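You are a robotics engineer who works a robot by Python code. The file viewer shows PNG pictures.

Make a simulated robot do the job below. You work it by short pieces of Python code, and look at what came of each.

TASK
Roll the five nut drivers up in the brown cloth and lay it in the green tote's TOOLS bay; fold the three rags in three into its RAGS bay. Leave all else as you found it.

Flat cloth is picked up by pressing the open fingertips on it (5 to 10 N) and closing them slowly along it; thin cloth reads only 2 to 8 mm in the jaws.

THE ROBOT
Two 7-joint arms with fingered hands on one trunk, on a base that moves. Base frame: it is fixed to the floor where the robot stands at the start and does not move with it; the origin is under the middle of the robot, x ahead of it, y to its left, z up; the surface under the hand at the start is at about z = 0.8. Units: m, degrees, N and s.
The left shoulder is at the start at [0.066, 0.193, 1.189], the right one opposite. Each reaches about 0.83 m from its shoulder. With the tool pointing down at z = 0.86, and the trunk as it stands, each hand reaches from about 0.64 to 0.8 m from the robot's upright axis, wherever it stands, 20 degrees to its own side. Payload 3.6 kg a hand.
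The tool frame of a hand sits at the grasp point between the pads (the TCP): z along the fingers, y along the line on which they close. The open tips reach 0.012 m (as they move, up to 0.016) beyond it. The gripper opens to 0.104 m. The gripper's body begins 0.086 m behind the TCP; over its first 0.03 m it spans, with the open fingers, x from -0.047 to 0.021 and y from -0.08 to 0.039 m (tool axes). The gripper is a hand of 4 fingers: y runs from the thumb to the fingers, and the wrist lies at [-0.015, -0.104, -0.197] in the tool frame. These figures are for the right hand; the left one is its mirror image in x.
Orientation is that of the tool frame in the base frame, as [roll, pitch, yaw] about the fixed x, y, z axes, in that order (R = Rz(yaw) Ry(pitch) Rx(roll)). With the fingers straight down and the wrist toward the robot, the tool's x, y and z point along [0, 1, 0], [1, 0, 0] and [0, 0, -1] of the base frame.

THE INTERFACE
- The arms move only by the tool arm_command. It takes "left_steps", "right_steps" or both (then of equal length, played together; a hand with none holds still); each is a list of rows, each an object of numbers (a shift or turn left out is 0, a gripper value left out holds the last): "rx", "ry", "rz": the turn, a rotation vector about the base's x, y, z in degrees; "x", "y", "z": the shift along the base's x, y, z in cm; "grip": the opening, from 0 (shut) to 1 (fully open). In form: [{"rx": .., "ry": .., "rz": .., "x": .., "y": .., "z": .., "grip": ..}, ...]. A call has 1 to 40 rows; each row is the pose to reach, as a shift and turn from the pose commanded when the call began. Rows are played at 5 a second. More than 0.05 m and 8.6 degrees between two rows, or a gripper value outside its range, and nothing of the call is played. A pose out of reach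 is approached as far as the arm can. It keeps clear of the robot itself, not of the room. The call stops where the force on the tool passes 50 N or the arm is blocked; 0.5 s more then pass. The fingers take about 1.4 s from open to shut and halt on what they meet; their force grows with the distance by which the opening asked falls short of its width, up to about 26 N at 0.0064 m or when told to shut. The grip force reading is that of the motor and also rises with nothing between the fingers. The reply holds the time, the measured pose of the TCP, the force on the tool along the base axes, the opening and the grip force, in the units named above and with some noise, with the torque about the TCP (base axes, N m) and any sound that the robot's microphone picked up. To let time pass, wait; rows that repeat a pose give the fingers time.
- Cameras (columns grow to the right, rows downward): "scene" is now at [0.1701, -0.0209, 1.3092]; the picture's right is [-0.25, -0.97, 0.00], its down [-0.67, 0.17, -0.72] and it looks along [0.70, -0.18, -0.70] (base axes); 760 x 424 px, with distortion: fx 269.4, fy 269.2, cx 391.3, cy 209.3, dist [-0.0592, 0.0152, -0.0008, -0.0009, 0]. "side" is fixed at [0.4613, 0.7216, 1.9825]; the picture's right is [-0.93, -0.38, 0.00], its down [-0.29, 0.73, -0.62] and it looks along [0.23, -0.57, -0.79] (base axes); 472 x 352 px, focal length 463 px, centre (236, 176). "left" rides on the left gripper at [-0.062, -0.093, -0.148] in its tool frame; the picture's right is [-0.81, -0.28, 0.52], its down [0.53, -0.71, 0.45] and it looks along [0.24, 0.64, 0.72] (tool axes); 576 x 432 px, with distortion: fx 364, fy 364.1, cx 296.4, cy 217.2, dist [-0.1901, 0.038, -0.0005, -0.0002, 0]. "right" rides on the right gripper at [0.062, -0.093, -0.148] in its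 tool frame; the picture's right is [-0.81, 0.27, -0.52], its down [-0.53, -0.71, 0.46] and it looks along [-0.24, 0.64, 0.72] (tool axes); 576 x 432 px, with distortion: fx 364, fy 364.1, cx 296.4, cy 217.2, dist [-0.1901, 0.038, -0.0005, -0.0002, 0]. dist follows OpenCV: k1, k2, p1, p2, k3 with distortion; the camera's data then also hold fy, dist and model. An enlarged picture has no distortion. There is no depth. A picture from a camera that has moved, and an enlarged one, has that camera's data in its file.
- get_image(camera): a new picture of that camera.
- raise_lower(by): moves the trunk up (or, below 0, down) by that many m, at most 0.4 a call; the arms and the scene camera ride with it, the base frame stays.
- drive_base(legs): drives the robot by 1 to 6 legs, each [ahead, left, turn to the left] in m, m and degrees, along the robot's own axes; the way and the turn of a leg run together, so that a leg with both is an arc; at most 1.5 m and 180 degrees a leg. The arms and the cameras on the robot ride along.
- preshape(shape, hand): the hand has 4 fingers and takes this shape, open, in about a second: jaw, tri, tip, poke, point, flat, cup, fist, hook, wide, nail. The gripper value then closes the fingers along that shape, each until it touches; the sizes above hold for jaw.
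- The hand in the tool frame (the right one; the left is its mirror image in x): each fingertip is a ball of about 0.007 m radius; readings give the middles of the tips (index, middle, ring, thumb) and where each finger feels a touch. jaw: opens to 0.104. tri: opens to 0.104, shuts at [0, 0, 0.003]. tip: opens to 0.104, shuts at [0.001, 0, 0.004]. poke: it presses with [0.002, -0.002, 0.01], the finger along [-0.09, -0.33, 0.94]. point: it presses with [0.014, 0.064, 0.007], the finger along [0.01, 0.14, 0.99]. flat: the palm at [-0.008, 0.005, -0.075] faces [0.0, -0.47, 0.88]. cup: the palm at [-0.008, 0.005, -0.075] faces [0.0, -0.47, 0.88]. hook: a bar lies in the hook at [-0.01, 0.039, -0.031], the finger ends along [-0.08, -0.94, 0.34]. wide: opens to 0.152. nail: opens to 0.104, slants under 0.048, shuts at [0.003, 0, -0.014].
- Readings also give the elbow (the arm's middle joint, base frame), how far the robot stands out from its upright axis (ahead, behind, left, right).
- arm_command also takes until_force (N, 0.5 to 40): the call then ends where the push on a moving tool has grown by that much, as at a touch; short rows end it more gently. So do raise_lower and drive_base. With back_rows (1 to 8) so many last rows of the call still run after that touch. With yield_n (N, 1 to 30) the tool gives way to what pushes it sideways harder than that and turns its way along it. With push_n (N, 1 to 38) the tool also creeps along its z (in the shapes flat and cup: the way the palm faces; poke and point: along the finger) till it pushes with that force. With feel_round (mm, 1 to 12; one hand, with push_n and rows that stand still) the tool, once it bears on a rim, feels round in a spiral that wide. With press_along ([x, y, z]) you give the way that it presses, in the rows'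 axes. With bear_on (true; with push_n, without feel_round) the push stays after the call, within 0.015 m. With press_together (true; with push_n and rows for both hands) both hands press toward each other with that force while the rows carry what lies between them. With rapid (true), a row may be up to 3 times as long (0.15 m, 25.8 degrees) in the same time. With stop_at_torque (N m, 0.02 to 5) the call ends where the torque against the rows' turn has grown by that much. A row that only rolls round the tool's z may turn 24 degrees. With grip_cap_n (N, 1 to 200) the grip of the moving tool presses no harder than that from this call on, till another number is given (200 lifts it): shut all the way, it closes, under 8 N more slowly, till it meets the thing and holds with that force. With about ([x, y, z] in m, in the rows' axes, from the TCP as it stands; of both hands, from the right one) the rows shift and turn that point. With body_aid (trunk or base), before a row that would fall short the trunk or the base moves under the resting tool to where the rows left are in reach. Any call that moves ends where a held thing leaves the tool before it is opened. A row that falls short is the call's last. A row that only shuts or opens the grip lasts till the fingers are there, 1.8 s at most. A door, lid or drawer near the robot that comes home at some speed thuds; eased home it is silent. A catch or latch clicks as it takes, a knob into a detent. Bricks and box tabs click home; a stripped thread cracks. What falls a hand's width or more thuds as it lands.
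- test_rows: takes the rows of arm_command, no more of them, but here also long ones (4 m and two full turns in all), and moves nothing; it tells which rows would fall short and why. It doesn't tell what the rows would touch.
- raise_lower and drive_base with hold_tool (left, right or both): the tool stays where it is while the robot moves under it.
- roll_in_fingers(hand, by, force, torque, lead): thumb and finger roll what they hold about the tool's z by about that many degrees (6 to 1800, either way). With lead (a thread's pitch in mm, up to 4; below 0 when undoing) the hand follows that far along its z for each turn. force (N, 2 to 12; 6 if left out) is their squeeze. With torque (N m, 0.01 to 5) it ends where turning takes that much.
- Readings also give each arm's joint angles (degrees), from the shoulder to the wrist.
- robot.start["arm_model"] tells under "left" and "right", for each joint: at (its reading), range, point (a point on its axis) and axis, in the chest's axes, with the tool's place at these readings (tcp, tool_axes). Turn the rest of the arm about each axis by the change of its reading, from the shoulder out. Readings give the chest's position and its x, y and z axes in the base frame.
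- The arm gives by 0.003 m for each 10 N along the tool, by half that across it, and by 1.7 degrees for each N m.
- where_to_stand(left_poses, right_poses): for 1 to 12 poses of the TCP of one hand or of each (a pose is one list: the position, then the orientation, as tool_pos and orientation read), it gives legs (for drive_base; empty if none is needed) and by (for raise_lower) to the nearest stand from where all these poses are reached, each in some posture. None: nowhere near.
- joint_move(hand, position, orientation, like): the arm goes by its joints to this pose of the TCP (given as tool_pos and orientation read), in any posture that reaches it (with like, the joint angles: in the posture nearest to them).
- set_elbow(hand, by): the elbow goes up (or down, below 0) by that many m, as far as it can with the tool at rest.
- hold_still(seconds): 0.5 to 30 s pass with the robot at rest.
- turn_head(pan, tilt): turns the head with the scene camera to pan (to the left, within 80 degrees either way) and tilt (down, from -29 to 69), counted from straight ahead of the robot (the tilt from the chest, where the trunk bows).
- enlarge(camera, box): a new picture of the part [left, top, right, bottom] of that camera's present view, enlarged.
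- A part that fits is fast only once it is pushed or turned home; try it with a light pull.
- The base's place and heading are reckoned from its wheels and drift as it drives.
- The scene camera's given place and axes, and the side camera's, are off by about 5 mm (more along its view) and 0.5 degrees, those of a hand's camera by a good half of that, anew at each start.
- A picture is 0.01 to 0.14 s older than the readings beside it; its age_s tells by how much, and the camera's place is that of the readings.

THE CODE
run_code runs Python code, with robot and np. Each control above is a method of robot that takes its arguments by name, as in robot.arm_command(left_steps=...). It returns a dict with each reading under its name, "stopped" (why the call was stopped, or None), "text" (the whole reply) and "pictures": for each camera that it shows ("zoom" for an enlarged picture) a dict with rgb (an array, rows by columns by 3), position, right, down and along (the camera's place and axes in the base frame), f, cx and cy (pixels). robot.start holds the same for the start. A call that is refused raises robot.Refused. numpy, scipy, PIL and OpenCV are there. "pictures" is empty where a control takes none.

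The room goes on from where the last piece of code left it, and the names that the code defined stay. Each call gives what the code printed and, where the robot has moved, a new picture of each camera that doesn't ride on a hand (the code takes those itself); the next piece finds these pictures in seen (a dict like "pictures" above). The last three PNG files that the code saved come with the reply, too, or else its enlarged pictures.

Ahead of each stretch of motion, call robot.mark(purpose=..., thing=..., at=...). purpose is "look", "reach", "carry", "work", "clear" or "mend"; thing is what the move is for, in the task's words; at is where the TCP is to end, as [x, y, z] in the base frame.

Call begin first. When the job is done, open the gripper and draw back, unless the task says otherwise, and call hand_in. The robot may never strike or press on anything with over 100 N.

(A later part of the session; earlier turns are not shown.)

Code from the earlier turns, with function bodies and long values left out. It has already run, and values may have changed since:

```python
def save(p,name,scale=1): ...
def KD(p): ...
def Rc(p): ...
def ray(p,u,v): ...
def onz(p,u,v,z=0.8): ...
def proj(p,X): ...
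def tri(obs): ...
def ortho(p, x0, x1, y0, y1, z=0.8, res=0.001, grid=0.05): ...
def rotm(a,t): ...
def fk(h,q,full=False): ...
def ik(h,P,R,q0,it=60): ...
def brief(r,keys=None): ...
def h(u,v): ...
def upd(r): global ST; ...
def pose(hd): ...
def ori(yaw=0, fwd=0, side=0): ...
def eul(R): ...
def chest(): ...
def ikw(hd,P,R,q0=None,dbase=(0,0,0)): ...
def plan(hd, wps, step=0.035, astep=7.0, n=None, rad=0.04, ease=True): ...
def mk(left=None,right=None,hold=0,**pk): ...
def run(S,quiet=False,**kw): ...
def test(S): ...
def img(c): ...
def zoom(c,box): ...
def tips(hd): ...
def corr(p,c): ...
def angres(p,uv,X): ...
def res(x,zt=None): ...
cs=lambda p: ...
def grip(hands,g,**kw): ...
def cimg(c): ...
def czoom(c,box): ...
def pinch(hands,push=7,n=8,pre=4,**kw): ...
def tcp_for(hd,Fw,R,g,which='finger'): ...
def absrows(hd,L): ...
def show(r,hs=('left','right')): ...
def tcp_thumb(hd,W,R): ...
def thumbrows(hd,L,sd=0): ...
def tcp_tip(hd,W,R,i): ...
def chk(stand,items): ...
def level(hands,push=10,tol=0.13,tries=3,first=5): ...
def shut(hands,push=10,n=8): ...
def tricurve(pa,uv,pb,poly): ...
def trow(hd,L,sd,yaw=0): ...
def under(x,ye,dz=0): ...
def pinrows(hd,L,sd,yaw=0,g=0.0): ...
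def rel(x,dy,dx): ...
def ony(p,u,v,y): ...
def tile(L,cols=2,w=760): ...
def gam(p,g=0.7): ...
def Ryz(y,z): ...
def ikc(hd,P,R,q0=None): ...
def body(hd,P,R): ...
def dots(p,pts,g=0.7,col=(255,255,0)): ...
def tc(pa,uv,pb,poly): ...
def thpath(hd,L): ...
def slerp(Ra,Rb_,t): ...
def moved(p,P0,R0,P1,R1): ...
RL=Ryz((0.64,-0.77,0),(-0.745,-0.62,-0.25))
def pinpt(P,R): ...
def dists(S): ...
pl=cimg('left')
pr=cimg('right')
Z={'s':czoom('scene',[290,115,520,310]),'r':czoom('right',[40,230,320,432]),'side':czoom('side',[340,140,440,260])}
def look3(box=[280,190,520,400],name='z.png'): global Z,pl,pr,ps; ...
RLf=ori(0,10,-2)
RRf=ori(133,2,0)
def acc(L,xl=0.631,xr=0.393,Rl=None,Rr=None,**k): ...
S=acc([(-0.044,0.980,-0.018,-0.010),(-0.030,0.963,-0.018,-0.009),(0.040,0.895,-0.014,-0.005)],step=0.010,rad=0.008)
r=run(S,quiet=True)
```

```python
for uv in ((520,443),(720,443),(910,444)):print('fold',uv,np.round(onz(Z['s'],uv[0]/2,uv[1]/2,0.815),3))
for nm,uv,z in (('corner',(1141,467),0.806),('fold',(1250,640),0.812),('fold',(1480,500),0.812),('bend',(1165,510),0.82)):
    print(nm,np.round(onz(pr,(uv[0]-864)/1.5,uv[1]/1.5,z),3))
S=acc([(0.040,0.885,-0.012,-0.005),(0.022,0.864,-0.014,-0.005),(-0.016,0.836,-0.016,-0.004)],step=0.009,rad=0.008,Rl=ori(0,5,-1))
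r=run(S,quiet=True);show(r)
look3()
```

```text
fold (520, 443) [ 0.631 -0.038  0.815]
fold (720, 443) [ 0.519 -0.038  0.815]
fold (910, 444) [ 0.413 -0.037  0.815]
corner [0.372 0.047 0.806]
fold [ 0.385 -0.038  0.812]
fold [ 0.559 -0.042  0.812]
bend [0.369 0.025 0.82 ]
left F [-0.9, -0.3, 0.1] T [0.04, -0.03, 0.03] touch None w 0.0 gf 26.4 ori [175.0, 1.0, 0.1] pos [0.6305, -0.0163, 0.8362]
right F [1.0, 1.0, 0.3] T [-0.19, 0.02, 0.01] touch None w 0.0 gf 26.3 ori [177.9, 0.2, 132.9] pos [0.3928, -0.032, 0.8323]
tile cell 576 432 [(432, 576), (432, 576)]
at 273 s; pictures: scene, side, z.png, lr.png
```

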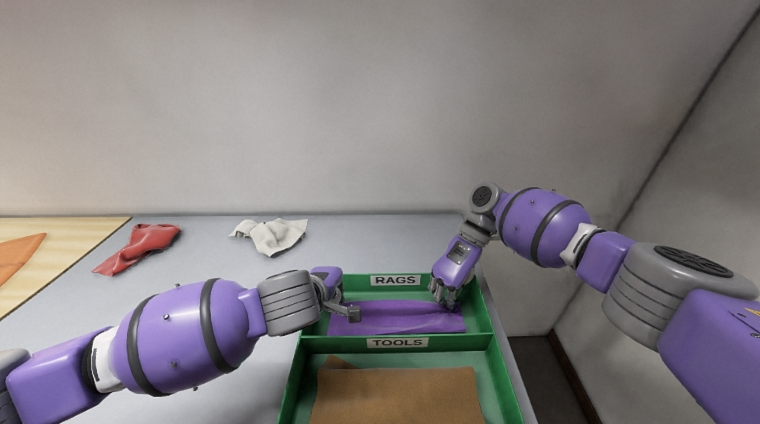

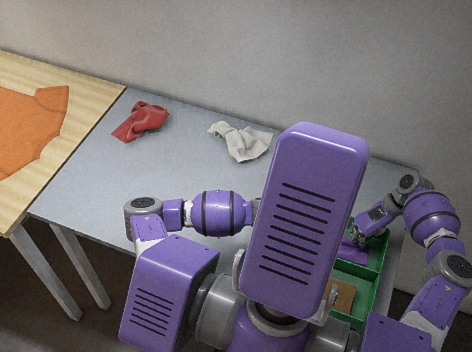

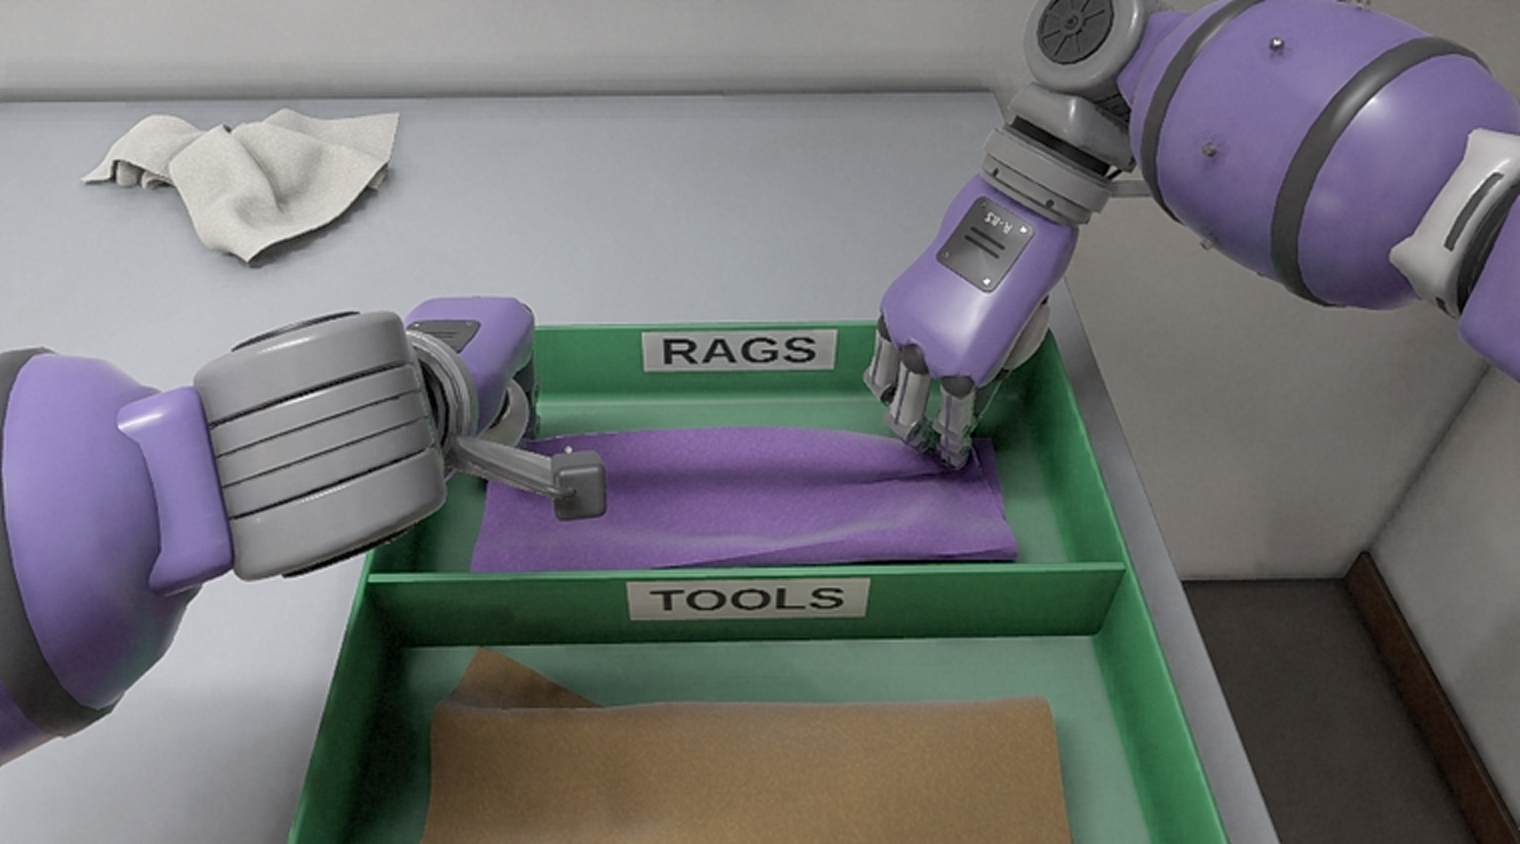

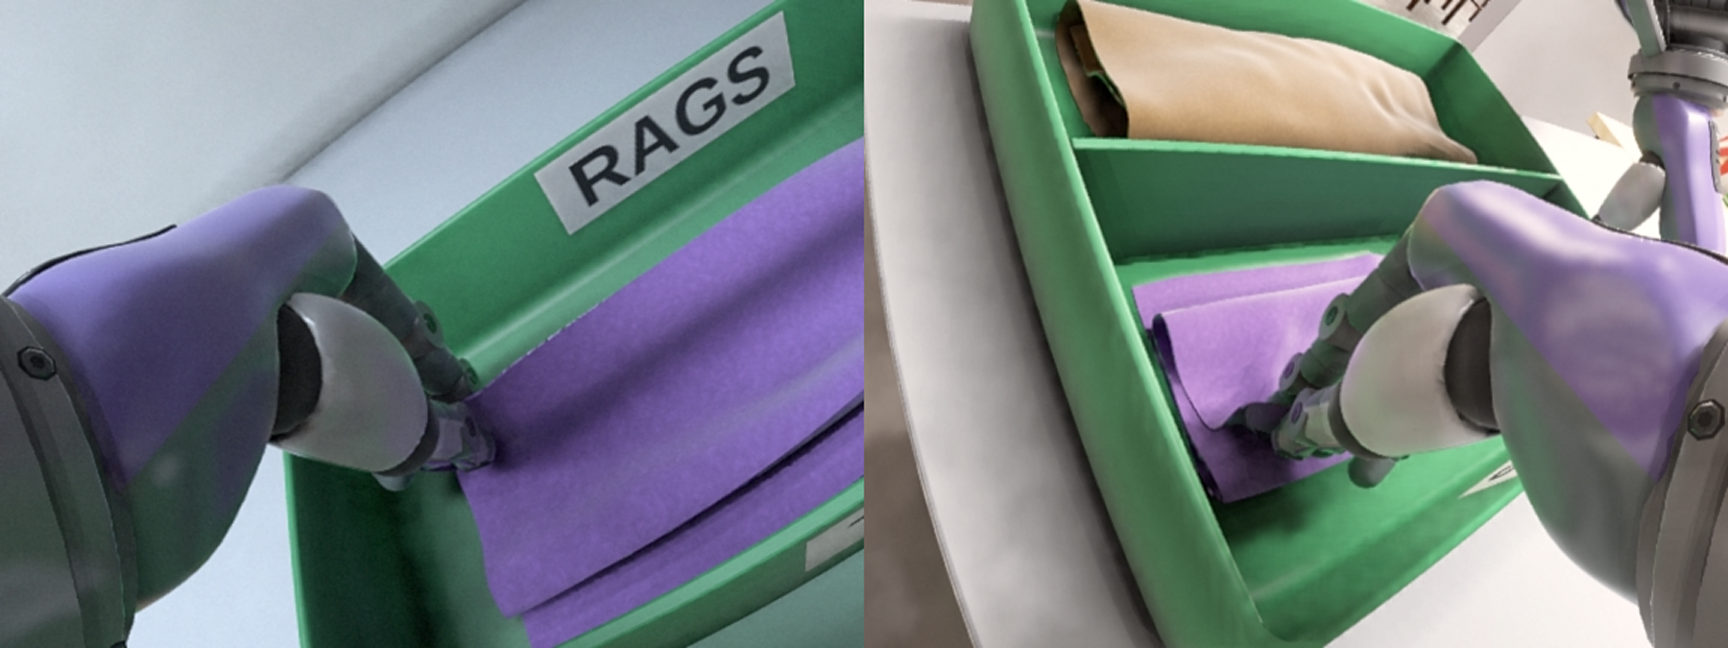

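```python
print('fold2 L',[np.round(onz(pl,u/1.5,v/1.5,0.818),3) for u,v in ((505,616),(650,530),(860,400))])
print('fold2 R',[np.round(onz(pr,(u-864)/1.5,v/1.5,0.818),3) for u,v in ((1158,316),(1300,290))])
print('bottom edge R',[np.round(onz(pr,(u-864)/1.5,v/1.5,0.806),3) for u,v in ((1134,285),(1370,252))])
print('fold1 R',[np.round(onz(pr,(u-864)/1.5,v/1.5,0.812),3) for u,v in ((1222,503),(1345,460))])
print('top edge',tc(pl,(700/1.5,235/1.5),Z['s'],[(265,219),(320,215),(380,213),(440,217)]),tc(pl,(850/1.5,145/1.5),Z['s'],[(265,219),(320,215),(380,213),(440,217)]))
print('right bend',tc(pr,((1215-864)/1.5,428/1.5),Z['s'],[(502,258),(496,243),(488,228),(487,222)]))
```

```text
fold2 L [array([0.64 , 0.04 , 0.818]), array([0.59 , 0.036, 0.818]), array([0.521, 0.034, 0.818])]
fold2 R [array([0.369, 0.025, 0.818]), array([0.437, 0.028, 0.818])]
bottom edge R [array([0.37 , 0.046, 0.806]), array([0.509, 0.051, 0.806])]
fold1 R [array([ 0.368, -0.042,  0.812]), array([ 0.424, -0.045,  0.812])]
top edge (array([ 0.5303, -0.0295,  0.8404]), 0.0001) (array([ 0.4646, -0.036 ,  0.8296]), 0.0)
right bend (array([ 0.3744, -0.0181,  0.8155]), 0.0001)
at 273 s; pictures: none, as the robot has not moved
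```

```python
robot.mark(purpose='clear',thing='purple rag in the RAGS bay',at=[0.63,-0.025,0.93])
S={'left_steps':[dict(x=0,y=y,z=z,grip=g) for y,z,g in ((-0.4,-0.5,0.0),(-0.7,-0.7,0.1),(-0.9,-0.7,0.22),(-1.0,-0.4,0.3),(-1.0,0.6,0.32),(-1.0,2.2,0.32),(-0.9,4.5,0.32),(-0.6,7.0,0.32),(-0.3,9.0,0.32))],
   'right_steps':[dict(x=x,y=y,z=z,grip=g) for x,y,z,g in ((0,-0.1,-0.3,0.0),(0,-0.2,-0.4,0.1),(0,-0.2,-0.4,0.2),(0,-0.2,-0.1,0.26),(0,-0.2,0.9,0.28),(0,-0.2,2.5,0.28),(0,-0.1,4.8,0.28),(0,0,7.3,0.28),(0,0.3,9.4,0.28))]}
r=run(S,quiet=True);show(r)
look3()
```

```text
left F [-0.3, -0.3, -0.6] T [0.01, -0.03, 0.03] touch None w 0.0329 gf 0.0 ori [175.0, 1.0, 0.1] pos [0.6311, -0.0187, 0.926]
right F [0.0, 0.7, 0.1] T [-0.14, 0.0, 0.02] touch None w 0.03 gf 0.1 ori [178.1, 0.2, 132.9] pos [0.3925, -0.0293, 0.9258]
tile cell 576 432 [(432, 576), (432, 576)]
at 276 s; pictures: scene, side, z.png, lr.png
```

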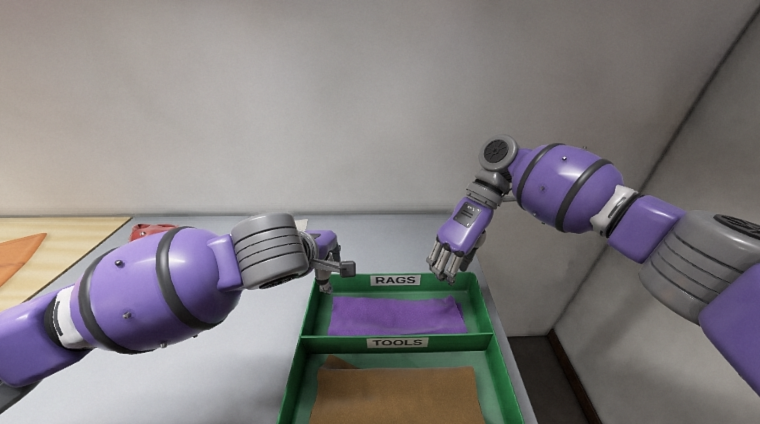

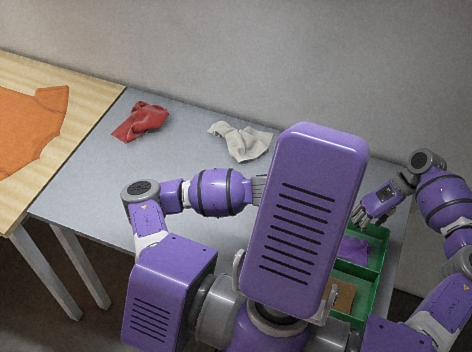

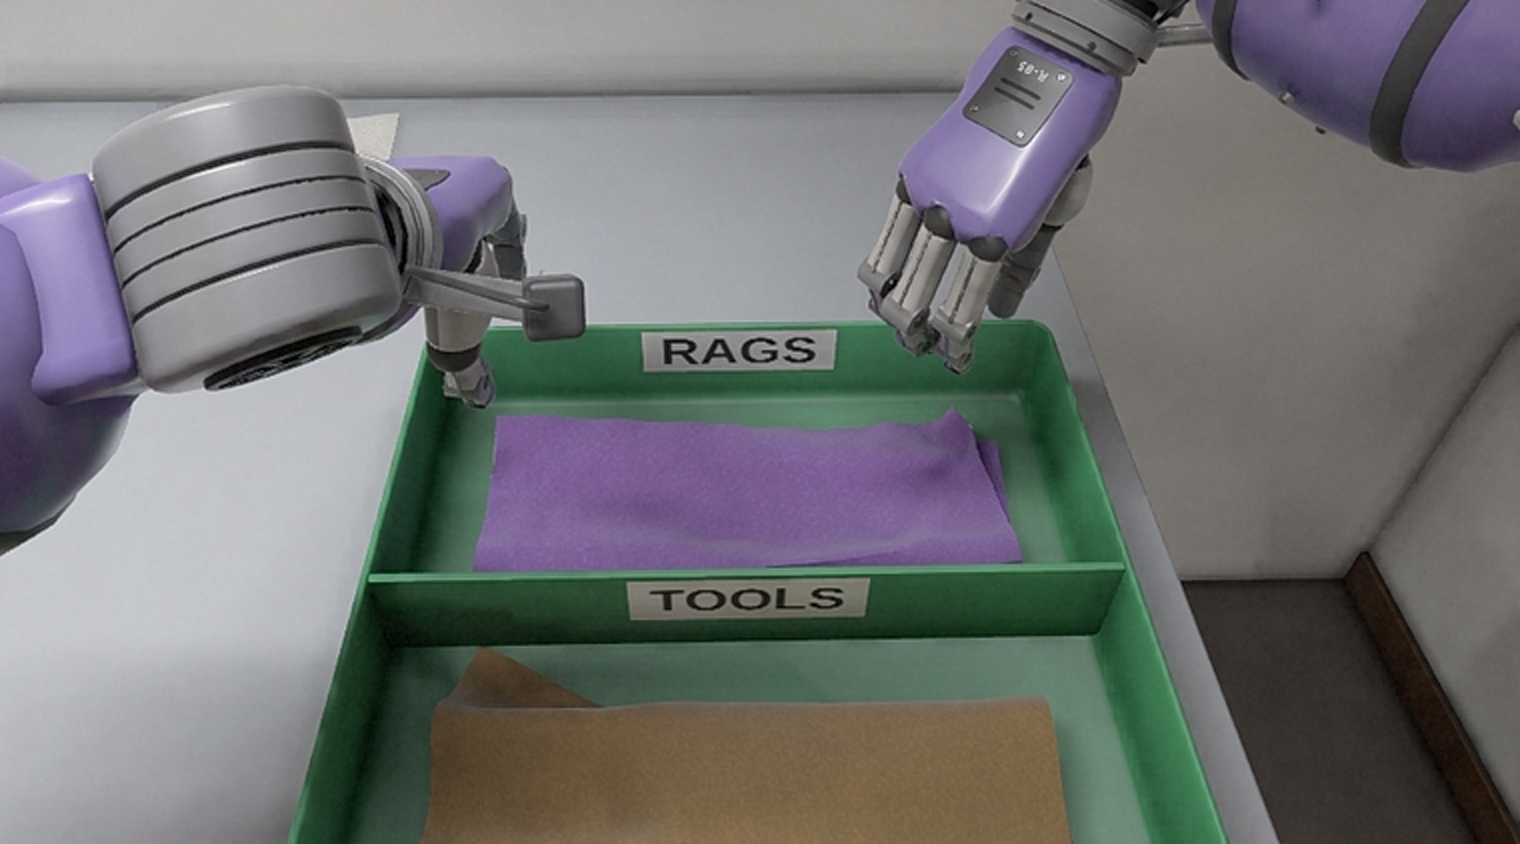

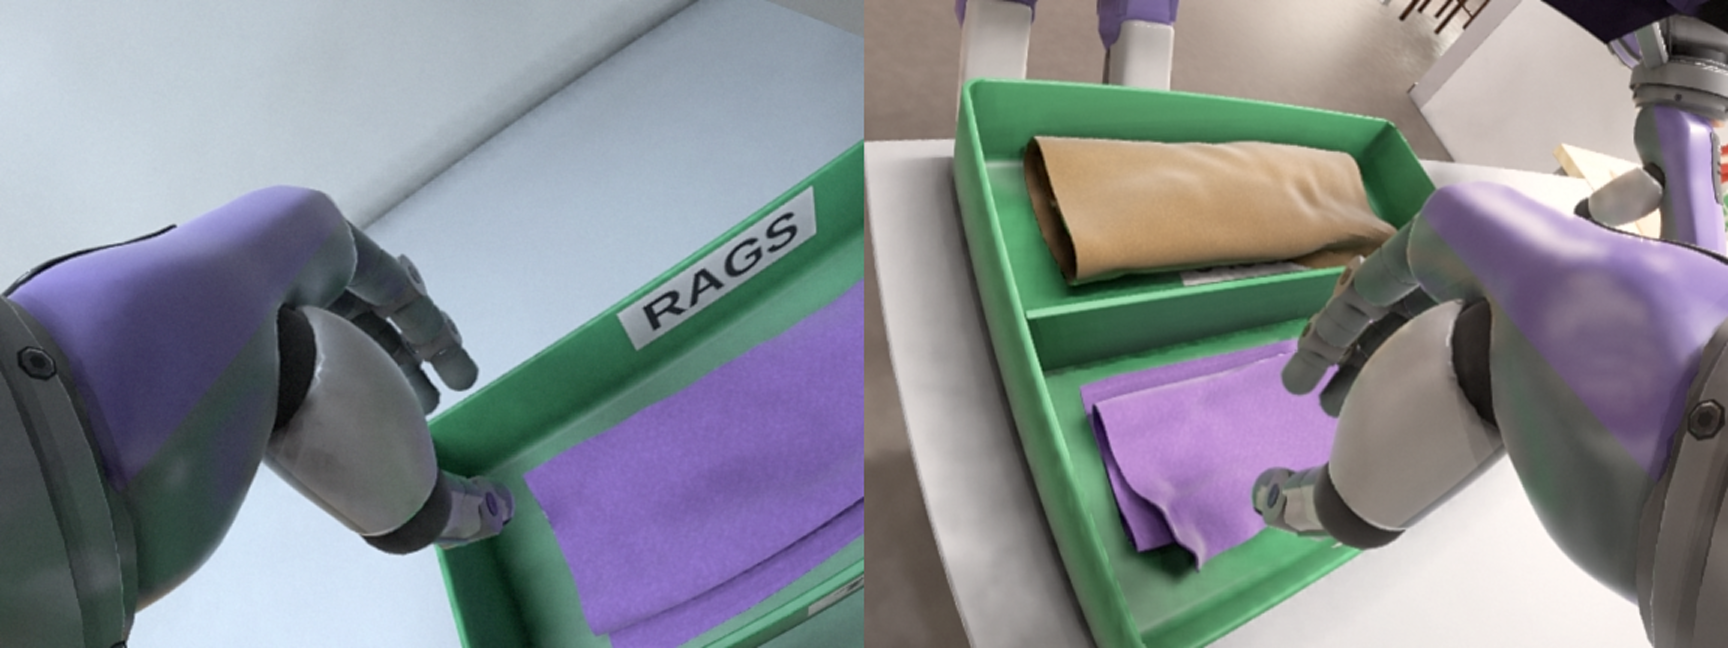

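```python
print('purple top edge',[np.round(onz(Z['s'],u/2,v/2,0.812),3) for u,v in ((497,415),(650,421),(780,430),(952,408))])
WS=czoom('side',[200,112,280,172]);save(gam(WS,1.3),'w.png',3)
Mx=np.diag([-1,1,1.]);RRw=Mx@RL@Mx
for P,R in (([0.835,-0.19,0.82],ori(0,45,0)),([0.835,-0.19,0.82],ori(20,45,0)),([0.835,-0.19,0.82],ori(0,30,0)),([0.835,-0.10,0.9],ori(0,40,0))):
    print(*ikc('left',np.array(P),R),body('left',np.array(P),R))
print(RRw,ikc('right',np.array([0.37,-0.04,1.04]),RRw,[46,38,-27,128,3,-55,122]))
```

```text
purple top edge [array([ 0.648, -0.058,  0.812]), array([ 0.559, -0.054,  0.812]), array([ 0.485, -0.048,  0.812]), array([ 0.384, -0.063,  0.812])]
[ 52.  38. -35.  69. -65. -12. 113.] 0.0 [0.885 0.299 0.968] {'wrist': array([0.85 , 0.023, 0.886]), 'cam': array([ 0.773, -0.02 ,  0.859])}
[ 66.  40. -65.  73. -40. -50. 110.] 0.0002 [0.886 0.258 1.   ] {'wrist': array([0.776, 0.015, 0.886]), 'cam': array([ 0.718, -0.051,  0.859])}
[ 69.  48. -60.  72.  -3. -20.  73.] 0.0001 [0.919 0.265 1.031] {'wrist': array([ 0.85 , -0.001,  0.939]), 'cam': array([ 0.773, -0.035,  0.902])}
[ 59.  68. -58. 106. -26. -34. 100.] 0.0 [0.986 0.345 1.078] {'wrist': array([0.85 , 0.106, 0.984]), 'cam': array([0.773, 0.066, 0.954])}
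[[ 0.1921 -0.6396  0.7443]
 [-0.1596 -0.7687 -0.6194]
 [ 0.9683  0.0001 -0.2498]] (array([ 36.,  46., -20., 134.,   4., -50., 125.]), np.float64(0.0002), array([0.102, 0.363, 0.973]))
at 276 s; pictures: w.png
```

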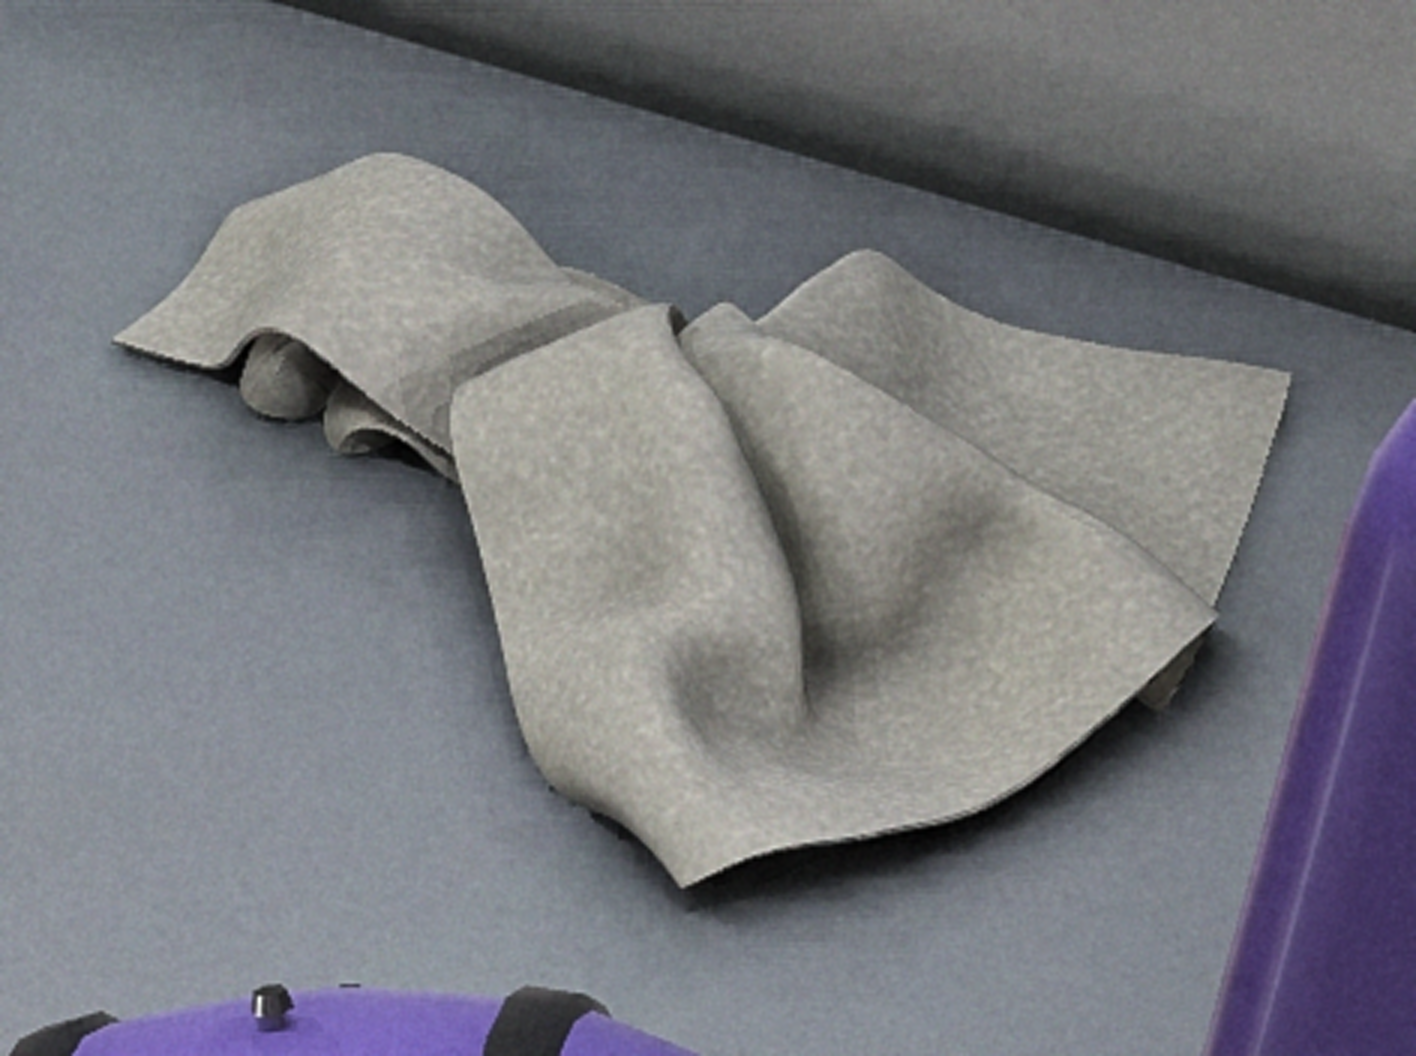

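```python
robot.mark(purpose='reach',thing='white rag, its near corner',at=[0.835,-0.19,0.82])
Rw=ori(15,35,0)
Ra=pose('right')[1]
S=mk(left=[([0.70,-0.04,0.95],ori(4,14,0),0.34),([0.80,-0.10,0.915],ori(12,30,0),0.34),([0.822,-0.135,0.868],Rw,0.34)],
     right=[([0.385,-0.03,0.97],ori(85,5,12),0.33),([0.375,-0.03,1.01],ori(35,8,38),0.36),([0.37,-0.05,1.04],RRw,0.4)],step=0.035,astep=7.5,rad=0.04)
print(len(S['left_steps']));test(S)
r=run(S)
ps=cimg('scene');save(ps,'s.png',2)
pl=cimg('left');pr=cimg('right');save(tile([pl,pr]),'lr.png',1.5)
```

```text
26
every row is in reach
left fingertips at the last pose, as now bent (base frame): [[0.822, -0.158, 0.879], [0.839, -0.154, 0.879], [0.854, -0.147, 0.882], [0.817, -0.117, 0.851]]
right fingertips at the last pose, as now bent (base frame): [[0.361, -0.069, 1.045], [0.357, -0.067, 1.029], [0.351, -0.062, 1.013], [0.387, -0.034, 1.039]]
time_s=281.6; stopped=None; left_tool_pos=[0.8218, -0.135, 0.8681]; left_orientation=[145.1, -0.2, 15.1]; left_wrist_force=[-1.6, -1.2, -0.4]; left_gripper_width=0.0346; left_grip_force=0.1; left_joint angles=[67.9, 54.7, -65.2, 98.4, -15.1, -53.8, 91.9]; left_elbow=[0.945, 0.289, 1.045]; right_tool_pos=[0.3696, -0.05, 1.0398]; right_orientation=[179.6, -75.7, -39.4]; right_wrist_force=[-0.4, 0.6, 0.3]; right_gripper_width=0.0422; right_grip_force=0.0; right_joint angles=[40.1, 49.1, -24.7, 132.0, 2.8, -48.8, 130.1]; right_elbow=[0.093, 0.351, 0.987]; robot x, y, heading=[0.511, 0.4978, -89.5]; chest position=[0.5127, 0.4474, 1.1971]
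  >> ["left joints allow a turn about the tool's z of: [330.0, -210.0]", "right joints allow a turn about the tool's z of: [100.0, -340.0]"]
tile cell 576 432 [(432, 576), (432, 576)]
at 282 s; pictures: scene, side, s.png, lr.png
```

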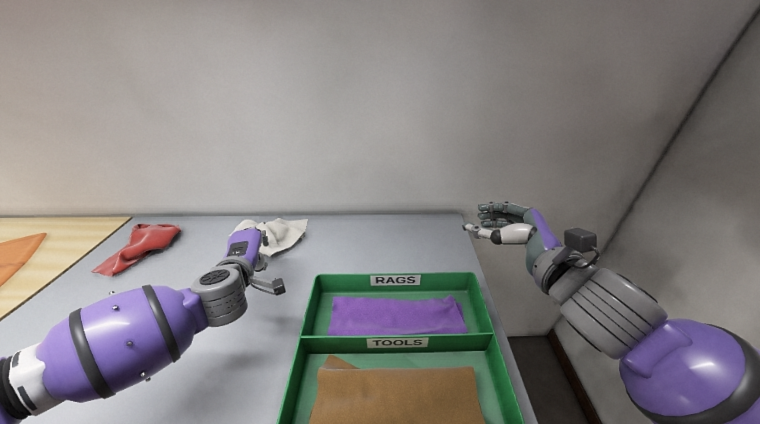

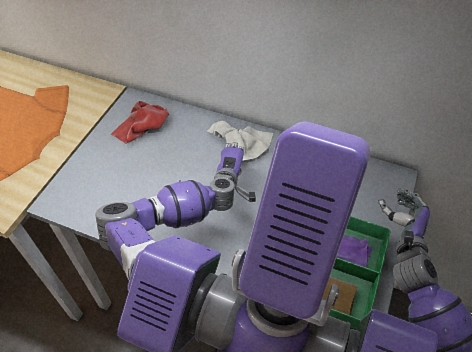

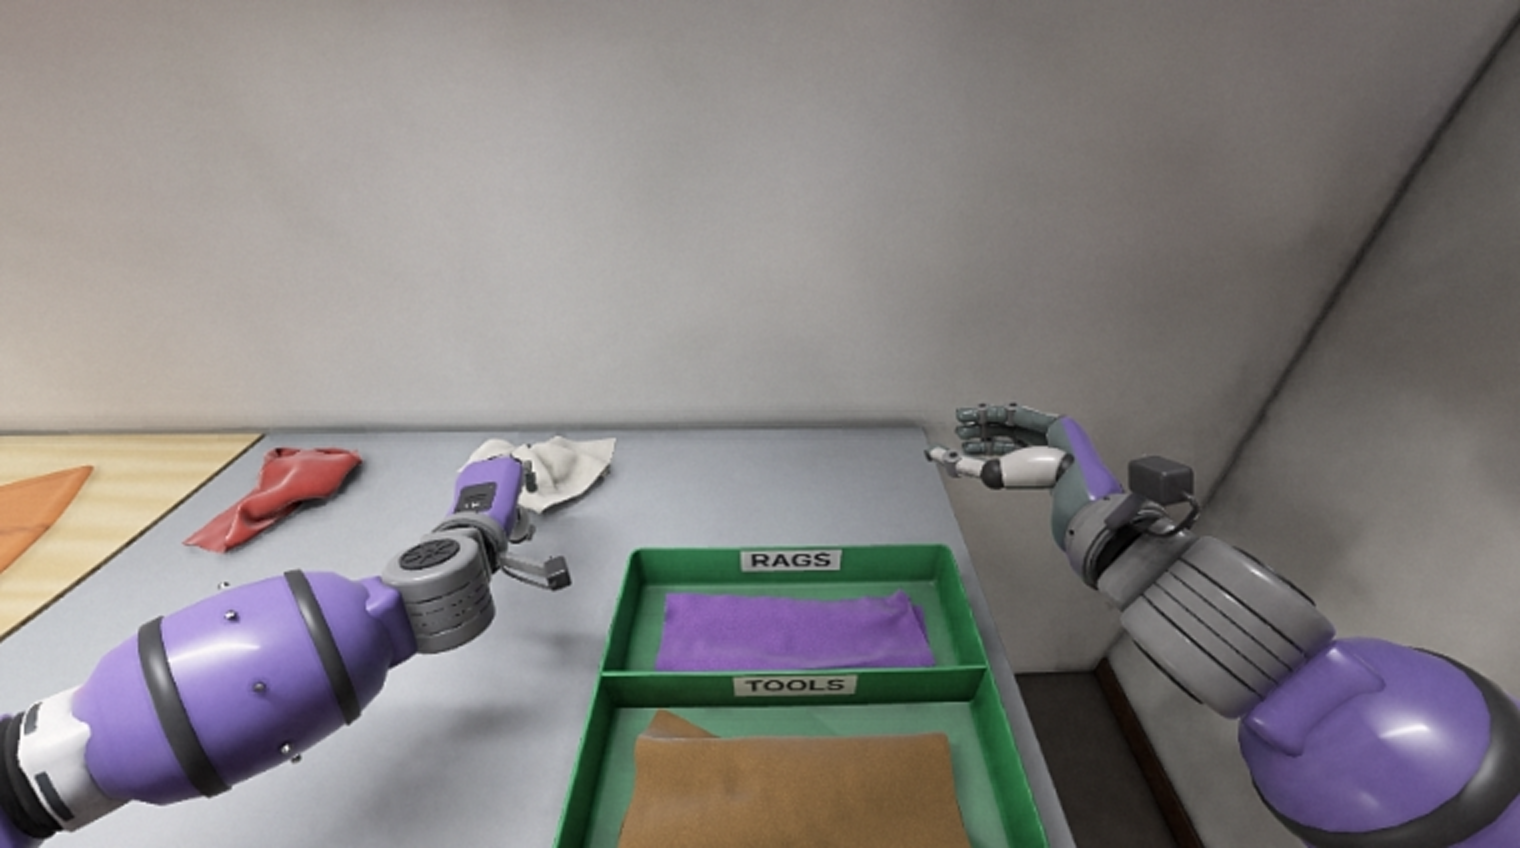

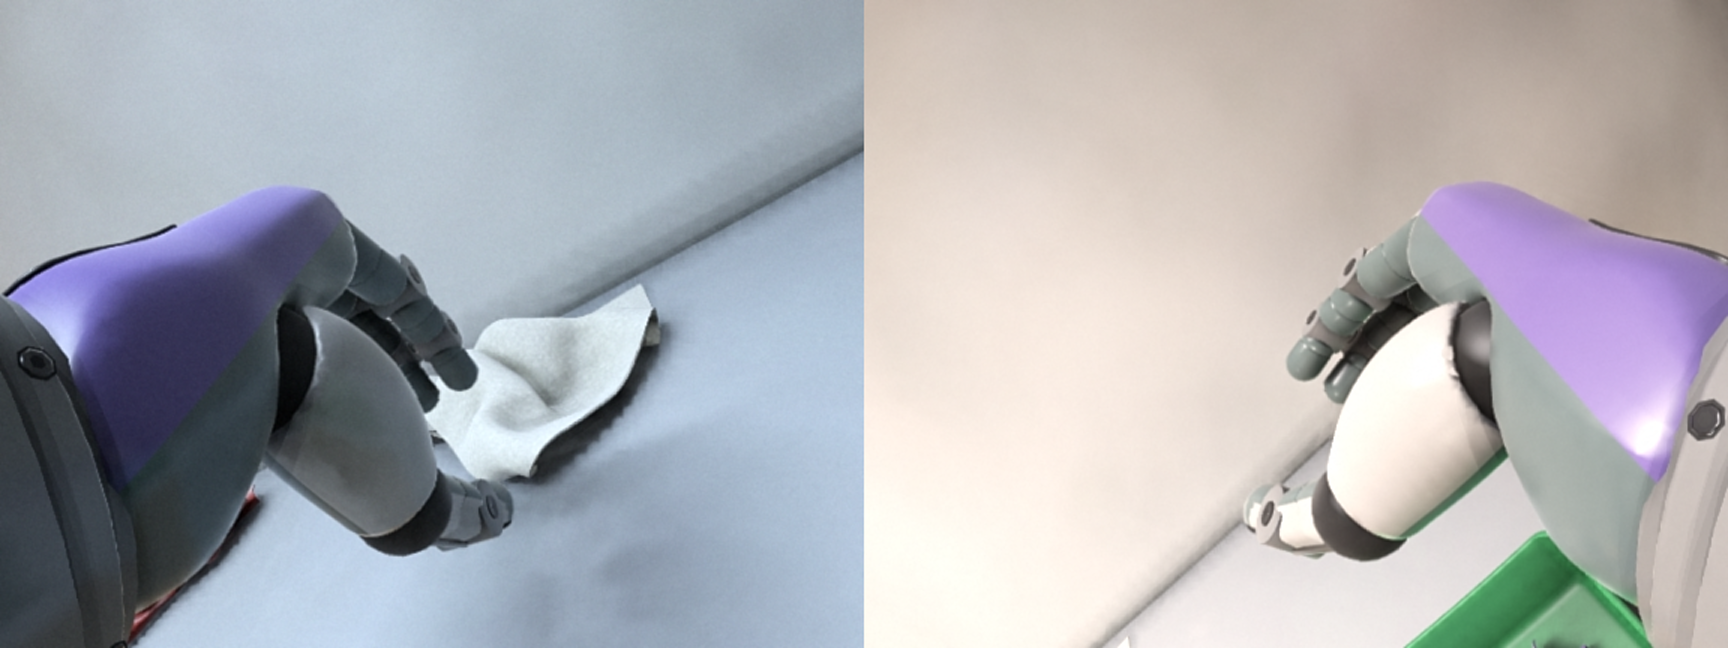

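```python
W={'s':czoom('scene',[250,222,310,268]),'l':czoom('left',[305,245,415,335]),'side':czoom('side',[225,130,280,170])}
save(tile([gam(W[k],1.2) for k in ('s','l','side')]),'w.png',1.0)
```

```text
tile cell 760 435 [(422, 760), (435, 576), (352, 472)]
at 282 s; pictures: w.png
```

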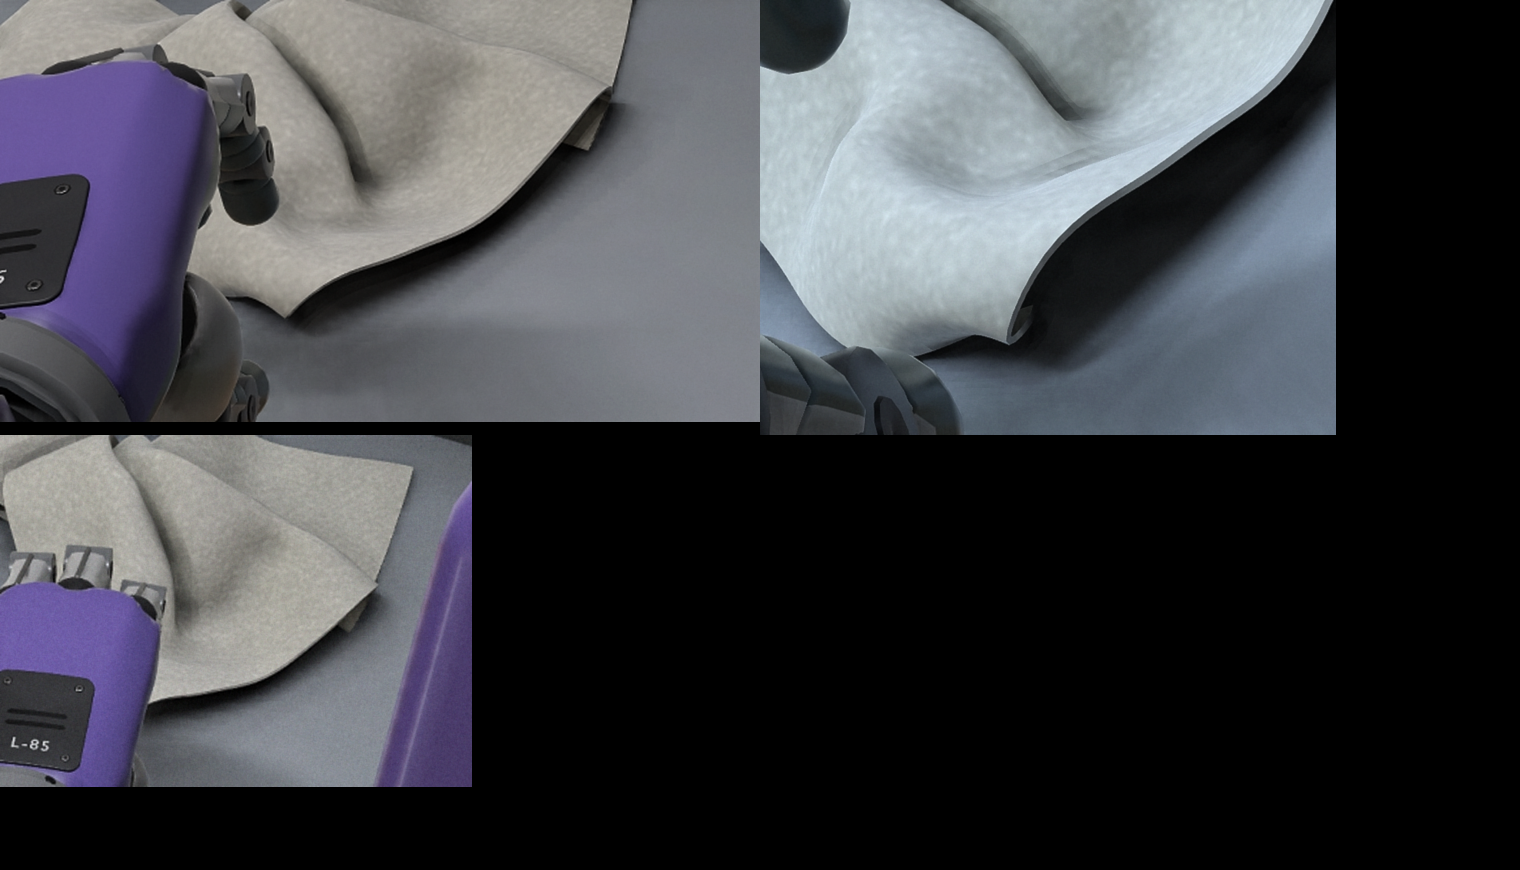

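```python
X,e=tri([(W['s'],287,318),(W['l'],250,342)]);print('N',np.round(X,4),e)
edge_s=[(287,318),(305,298),(330,280),(355,270),(400,257),(450,238),(490,215),(550,155),(612,90)]
for uv in ((255,310),(275,270),(305,235),(345,205),(400,172),(480,115),(540,55)):
    print(uv,tc(W['l'],uv,W['s'],edge_s))
print('shadow',[np.round(onz(W['l'],u,v,0.8),3) for u,v in ((310,365),(400,270),(500,170))])
print('tuck',[np.round(onz(W['l'],275,305,z),3) for z in (0.802,0.806,0.81)])
print('R',np.round(onz(ps,616/2,437/2,0.803),3),'f1',np.round(onz(W['s'],590,150,0.803),3),'f2',np.round(tri([(W['s'],612,88),(pl,655/1.5,308/1.5)])[0],3))
save(gam(czoom('left',[340,295,375,325]),0.5),'w2.png',1.5)
```

```text
N [ 0.8415 -0.1847  0.8056] [0.0, 0.0]
(255, 310) (array([ 0.8368, -0.1837,  0.8112]), 0.0)
(275, 270) (array([ 0.8325, -0.188 ,  0.8134]), 0.0)
(305, 235) (array([ 0.8279, -0.1932,  0.8138]), 0.0)
(345, 205) (array([ 0.8219, -0.1975,  0.8133]), 0.0001)
(400, 172) (array([ 0.8143, -0.2038,  0.8113]), 0.0)
(480, 115) (array([ 0.8028, -0.2148,  0.8086]), 0.0)
(540, 55) (array([ 0.7942, -0.2289,  0.8061]), 0.0)
shadow [array([ 0.834, -0.183,  0.8  ]), array([ 0.821, -0.197,  0.8  ]), array([ 0.804, -0.212,  0.8  ])]
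tuck [array([ 0.841, -0.197,  0.802]), array([ 0.838, -0.191,  0.806]), array([ 0.834, -0.185,  0.81 ])]
R [ 0.782 -0.355  0.803] f1 [ 0.774 -0.261  0.803] f2 [ 0.77  -0.28   0.812]
at 282 s; pictures: w2.png
```

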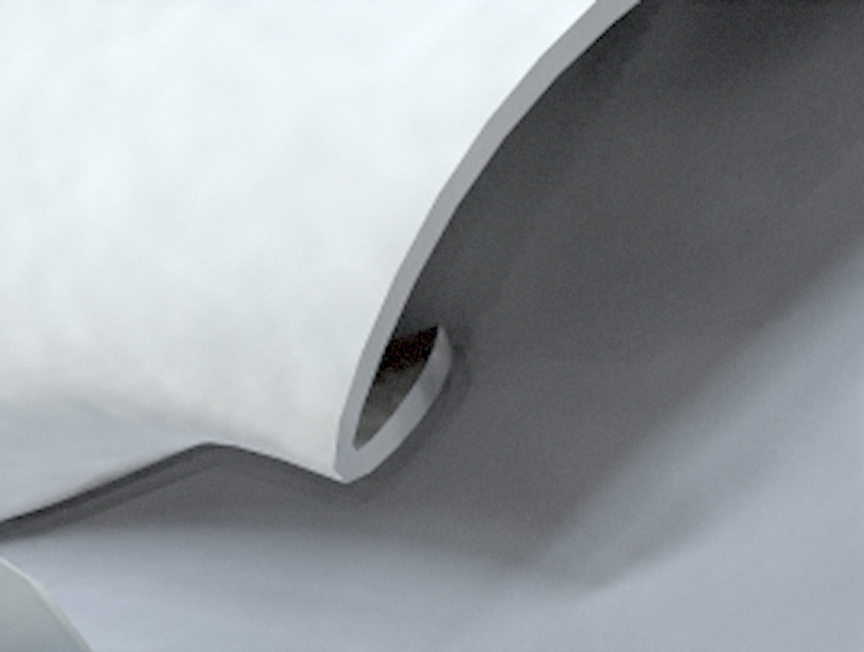

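```python
Rw2=ori(28,34,0)
P=tcp_for('left',[0.836,-0.1995,0.809],Rw2,0.32,'thumb');print(ikc('left',P,Rw2),body('left',P,Rw2))
Ra=pose('left')[1]
Lp=[([0.815,-0.135,0.838],slerp(Ra,Rw2,0.4),0.33),([0.814,-0.153,0.822],slerp(Ra,Rw2,0.8),0.32),([0.817,-0.167,0.8125],Rw2,0.32),([0.823,-0.178,0.8085],Rw2,0.32),([0.828,-0.187,0.808],Rw2,0.32),([0.832,-0.194,0.808],Rw2,0.32),([0.8355,-0.200,0.809],Rw2,0.32)]
r=run({'left_steps':thpath('left',Lp)},quiet=True);show(r,['left']);print(np.round(tips('left'),4))
W={'l':czoom('left',[270,215,420,385]),'s':czoom('scene',[250,222,310,268])}
save(tile([gam(W[k],1.0) for k in ('l','s')]),'w.png',1.2)
```

```text
(array([ 74.,  35., -64.,  66., -17., -52.,  94.]), np.float64(0.0002), array([0.866, 0.223, 1.016])) {'wrist': array([ 0.765, -0.035,  0.93 ]), 'cam': array([ 0.715, -0.103,  0.895])}
left F [-2.0, -0.4, 2.7] T [0.13, -0.13, 0.3] touch [None, None, None, [-0.0037, -0.0277, 0.0118]] w 0.0355 gf 1.3 ori [145.9, 0.2, 27.8] pos [0.8436, -0.2159, 0.826]
[[ 0.848  -0.2381  0.8353]
 [ 0.8634 -0.2297  0.8364]
 [ 0.8779 -0.2205  0.8392]
 [ 0.8346 -0.1981  0.8105]]
tile cell 760 435 [(435, 576), (422, 760)]
at 283 s; pictures: scene, side, w.png
```

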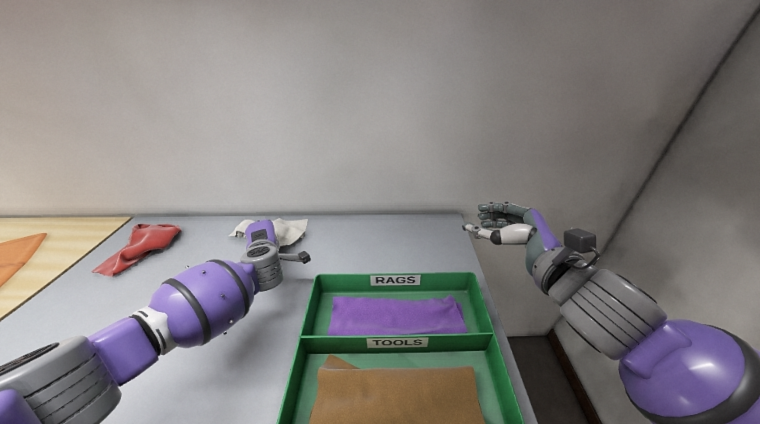

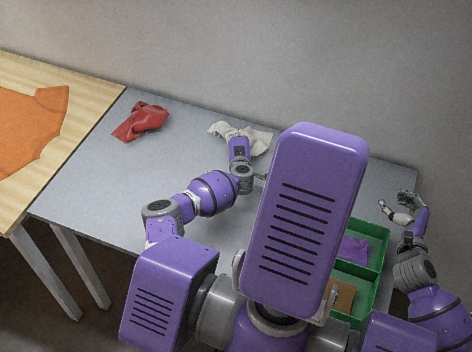

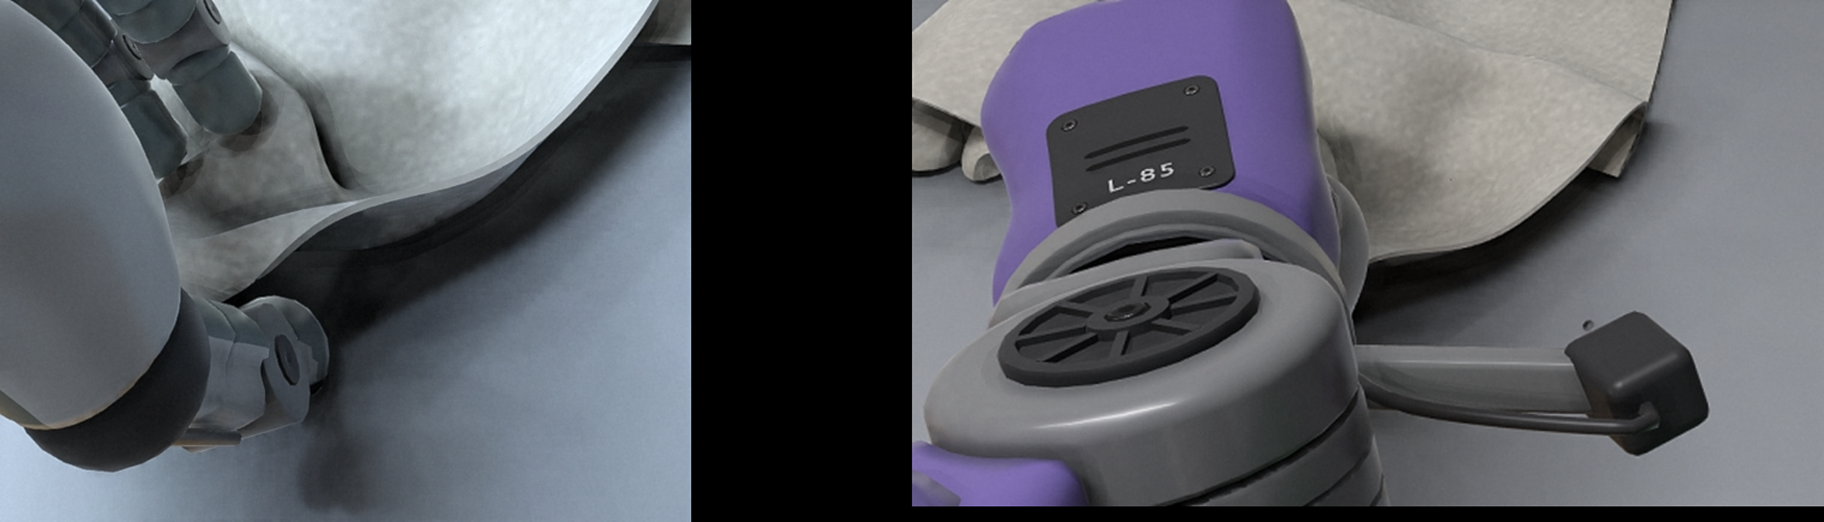

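```python
edge_s=[((1368-912)/1.2,265/1.2),((1420-912)/1.2,252/1.2),((1490-912)/1.2,242/1.2),((1540-912)/1.2,205/1.2),((1600-912)/1.2,150/1.2)]
for uv in ((300,245),(360,203),(420,192),(480,172),(540,137)):
    print(uv,tc(W['l'],np.array(uv)/1.2,W['s'],edge_s))
o=np.array(W['l']['position'])
for uv in ((225,300),(260,280),(300,245)):
    d=ray(W['l'],uv[0]/1.2,uv[1]/1.2);print(uv,[np.round(o+d*(z-o[2])/d[2],3) for z in (0.815,0.82,0.825,0.83)])
T=tips('left');P,R=pose('left');pin=T[3]+R@np.array([0,0.008,0.001])
save(tile([dots(czoom('left',[300,290,370,360]),[T[3],pin],0.6),gam(czoom('side',[225,130,280,170]))]),'w.png',1.3)
```

```text
(300, 245) (array([ 0.8141, -0.1987,  0.8289]), 0.0021)
(360, 203) (array([ 0.8115, -0.2093,  0.8238]), 0.0)
(420, 192) (array([ 0.8103, -0.221 ,  0.8149]), 0.0)
(480, 172) (array([ 0.8015, -0.2251,  0.8131]), 0.0)
(540, 137) (array([ 0.7933, -0.2323,  0.8118]), 0.0)
(225, 300) [array([ 0.844, -0.204,  0.815]), array([ 0.836, -0.198,  0.82 ]), array([ 0.829, -0.192,  0.825]), array([ 0.821, -0.186,  0.83 ])]
(260, 280) [array([ 0.838, -0.207,  0.815]), array([ 0.831, -0.201,  0.82 ]), array([ 0.823, -0.195,  0.825]), array([ 0.816, -0.188,  0.83 ])]
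(300, 245) [array([ 0.832, -0.214,  0.815]), array([ 0.825, -0.208,  0.82 ]), array([ 0.818, -0.201,  0.825]), array([ 0.812, -0.194,  0.83 ])]
tile cell 576 435 [(435, 576), (352, 472)]
at 283 s; pictures: w.png
```

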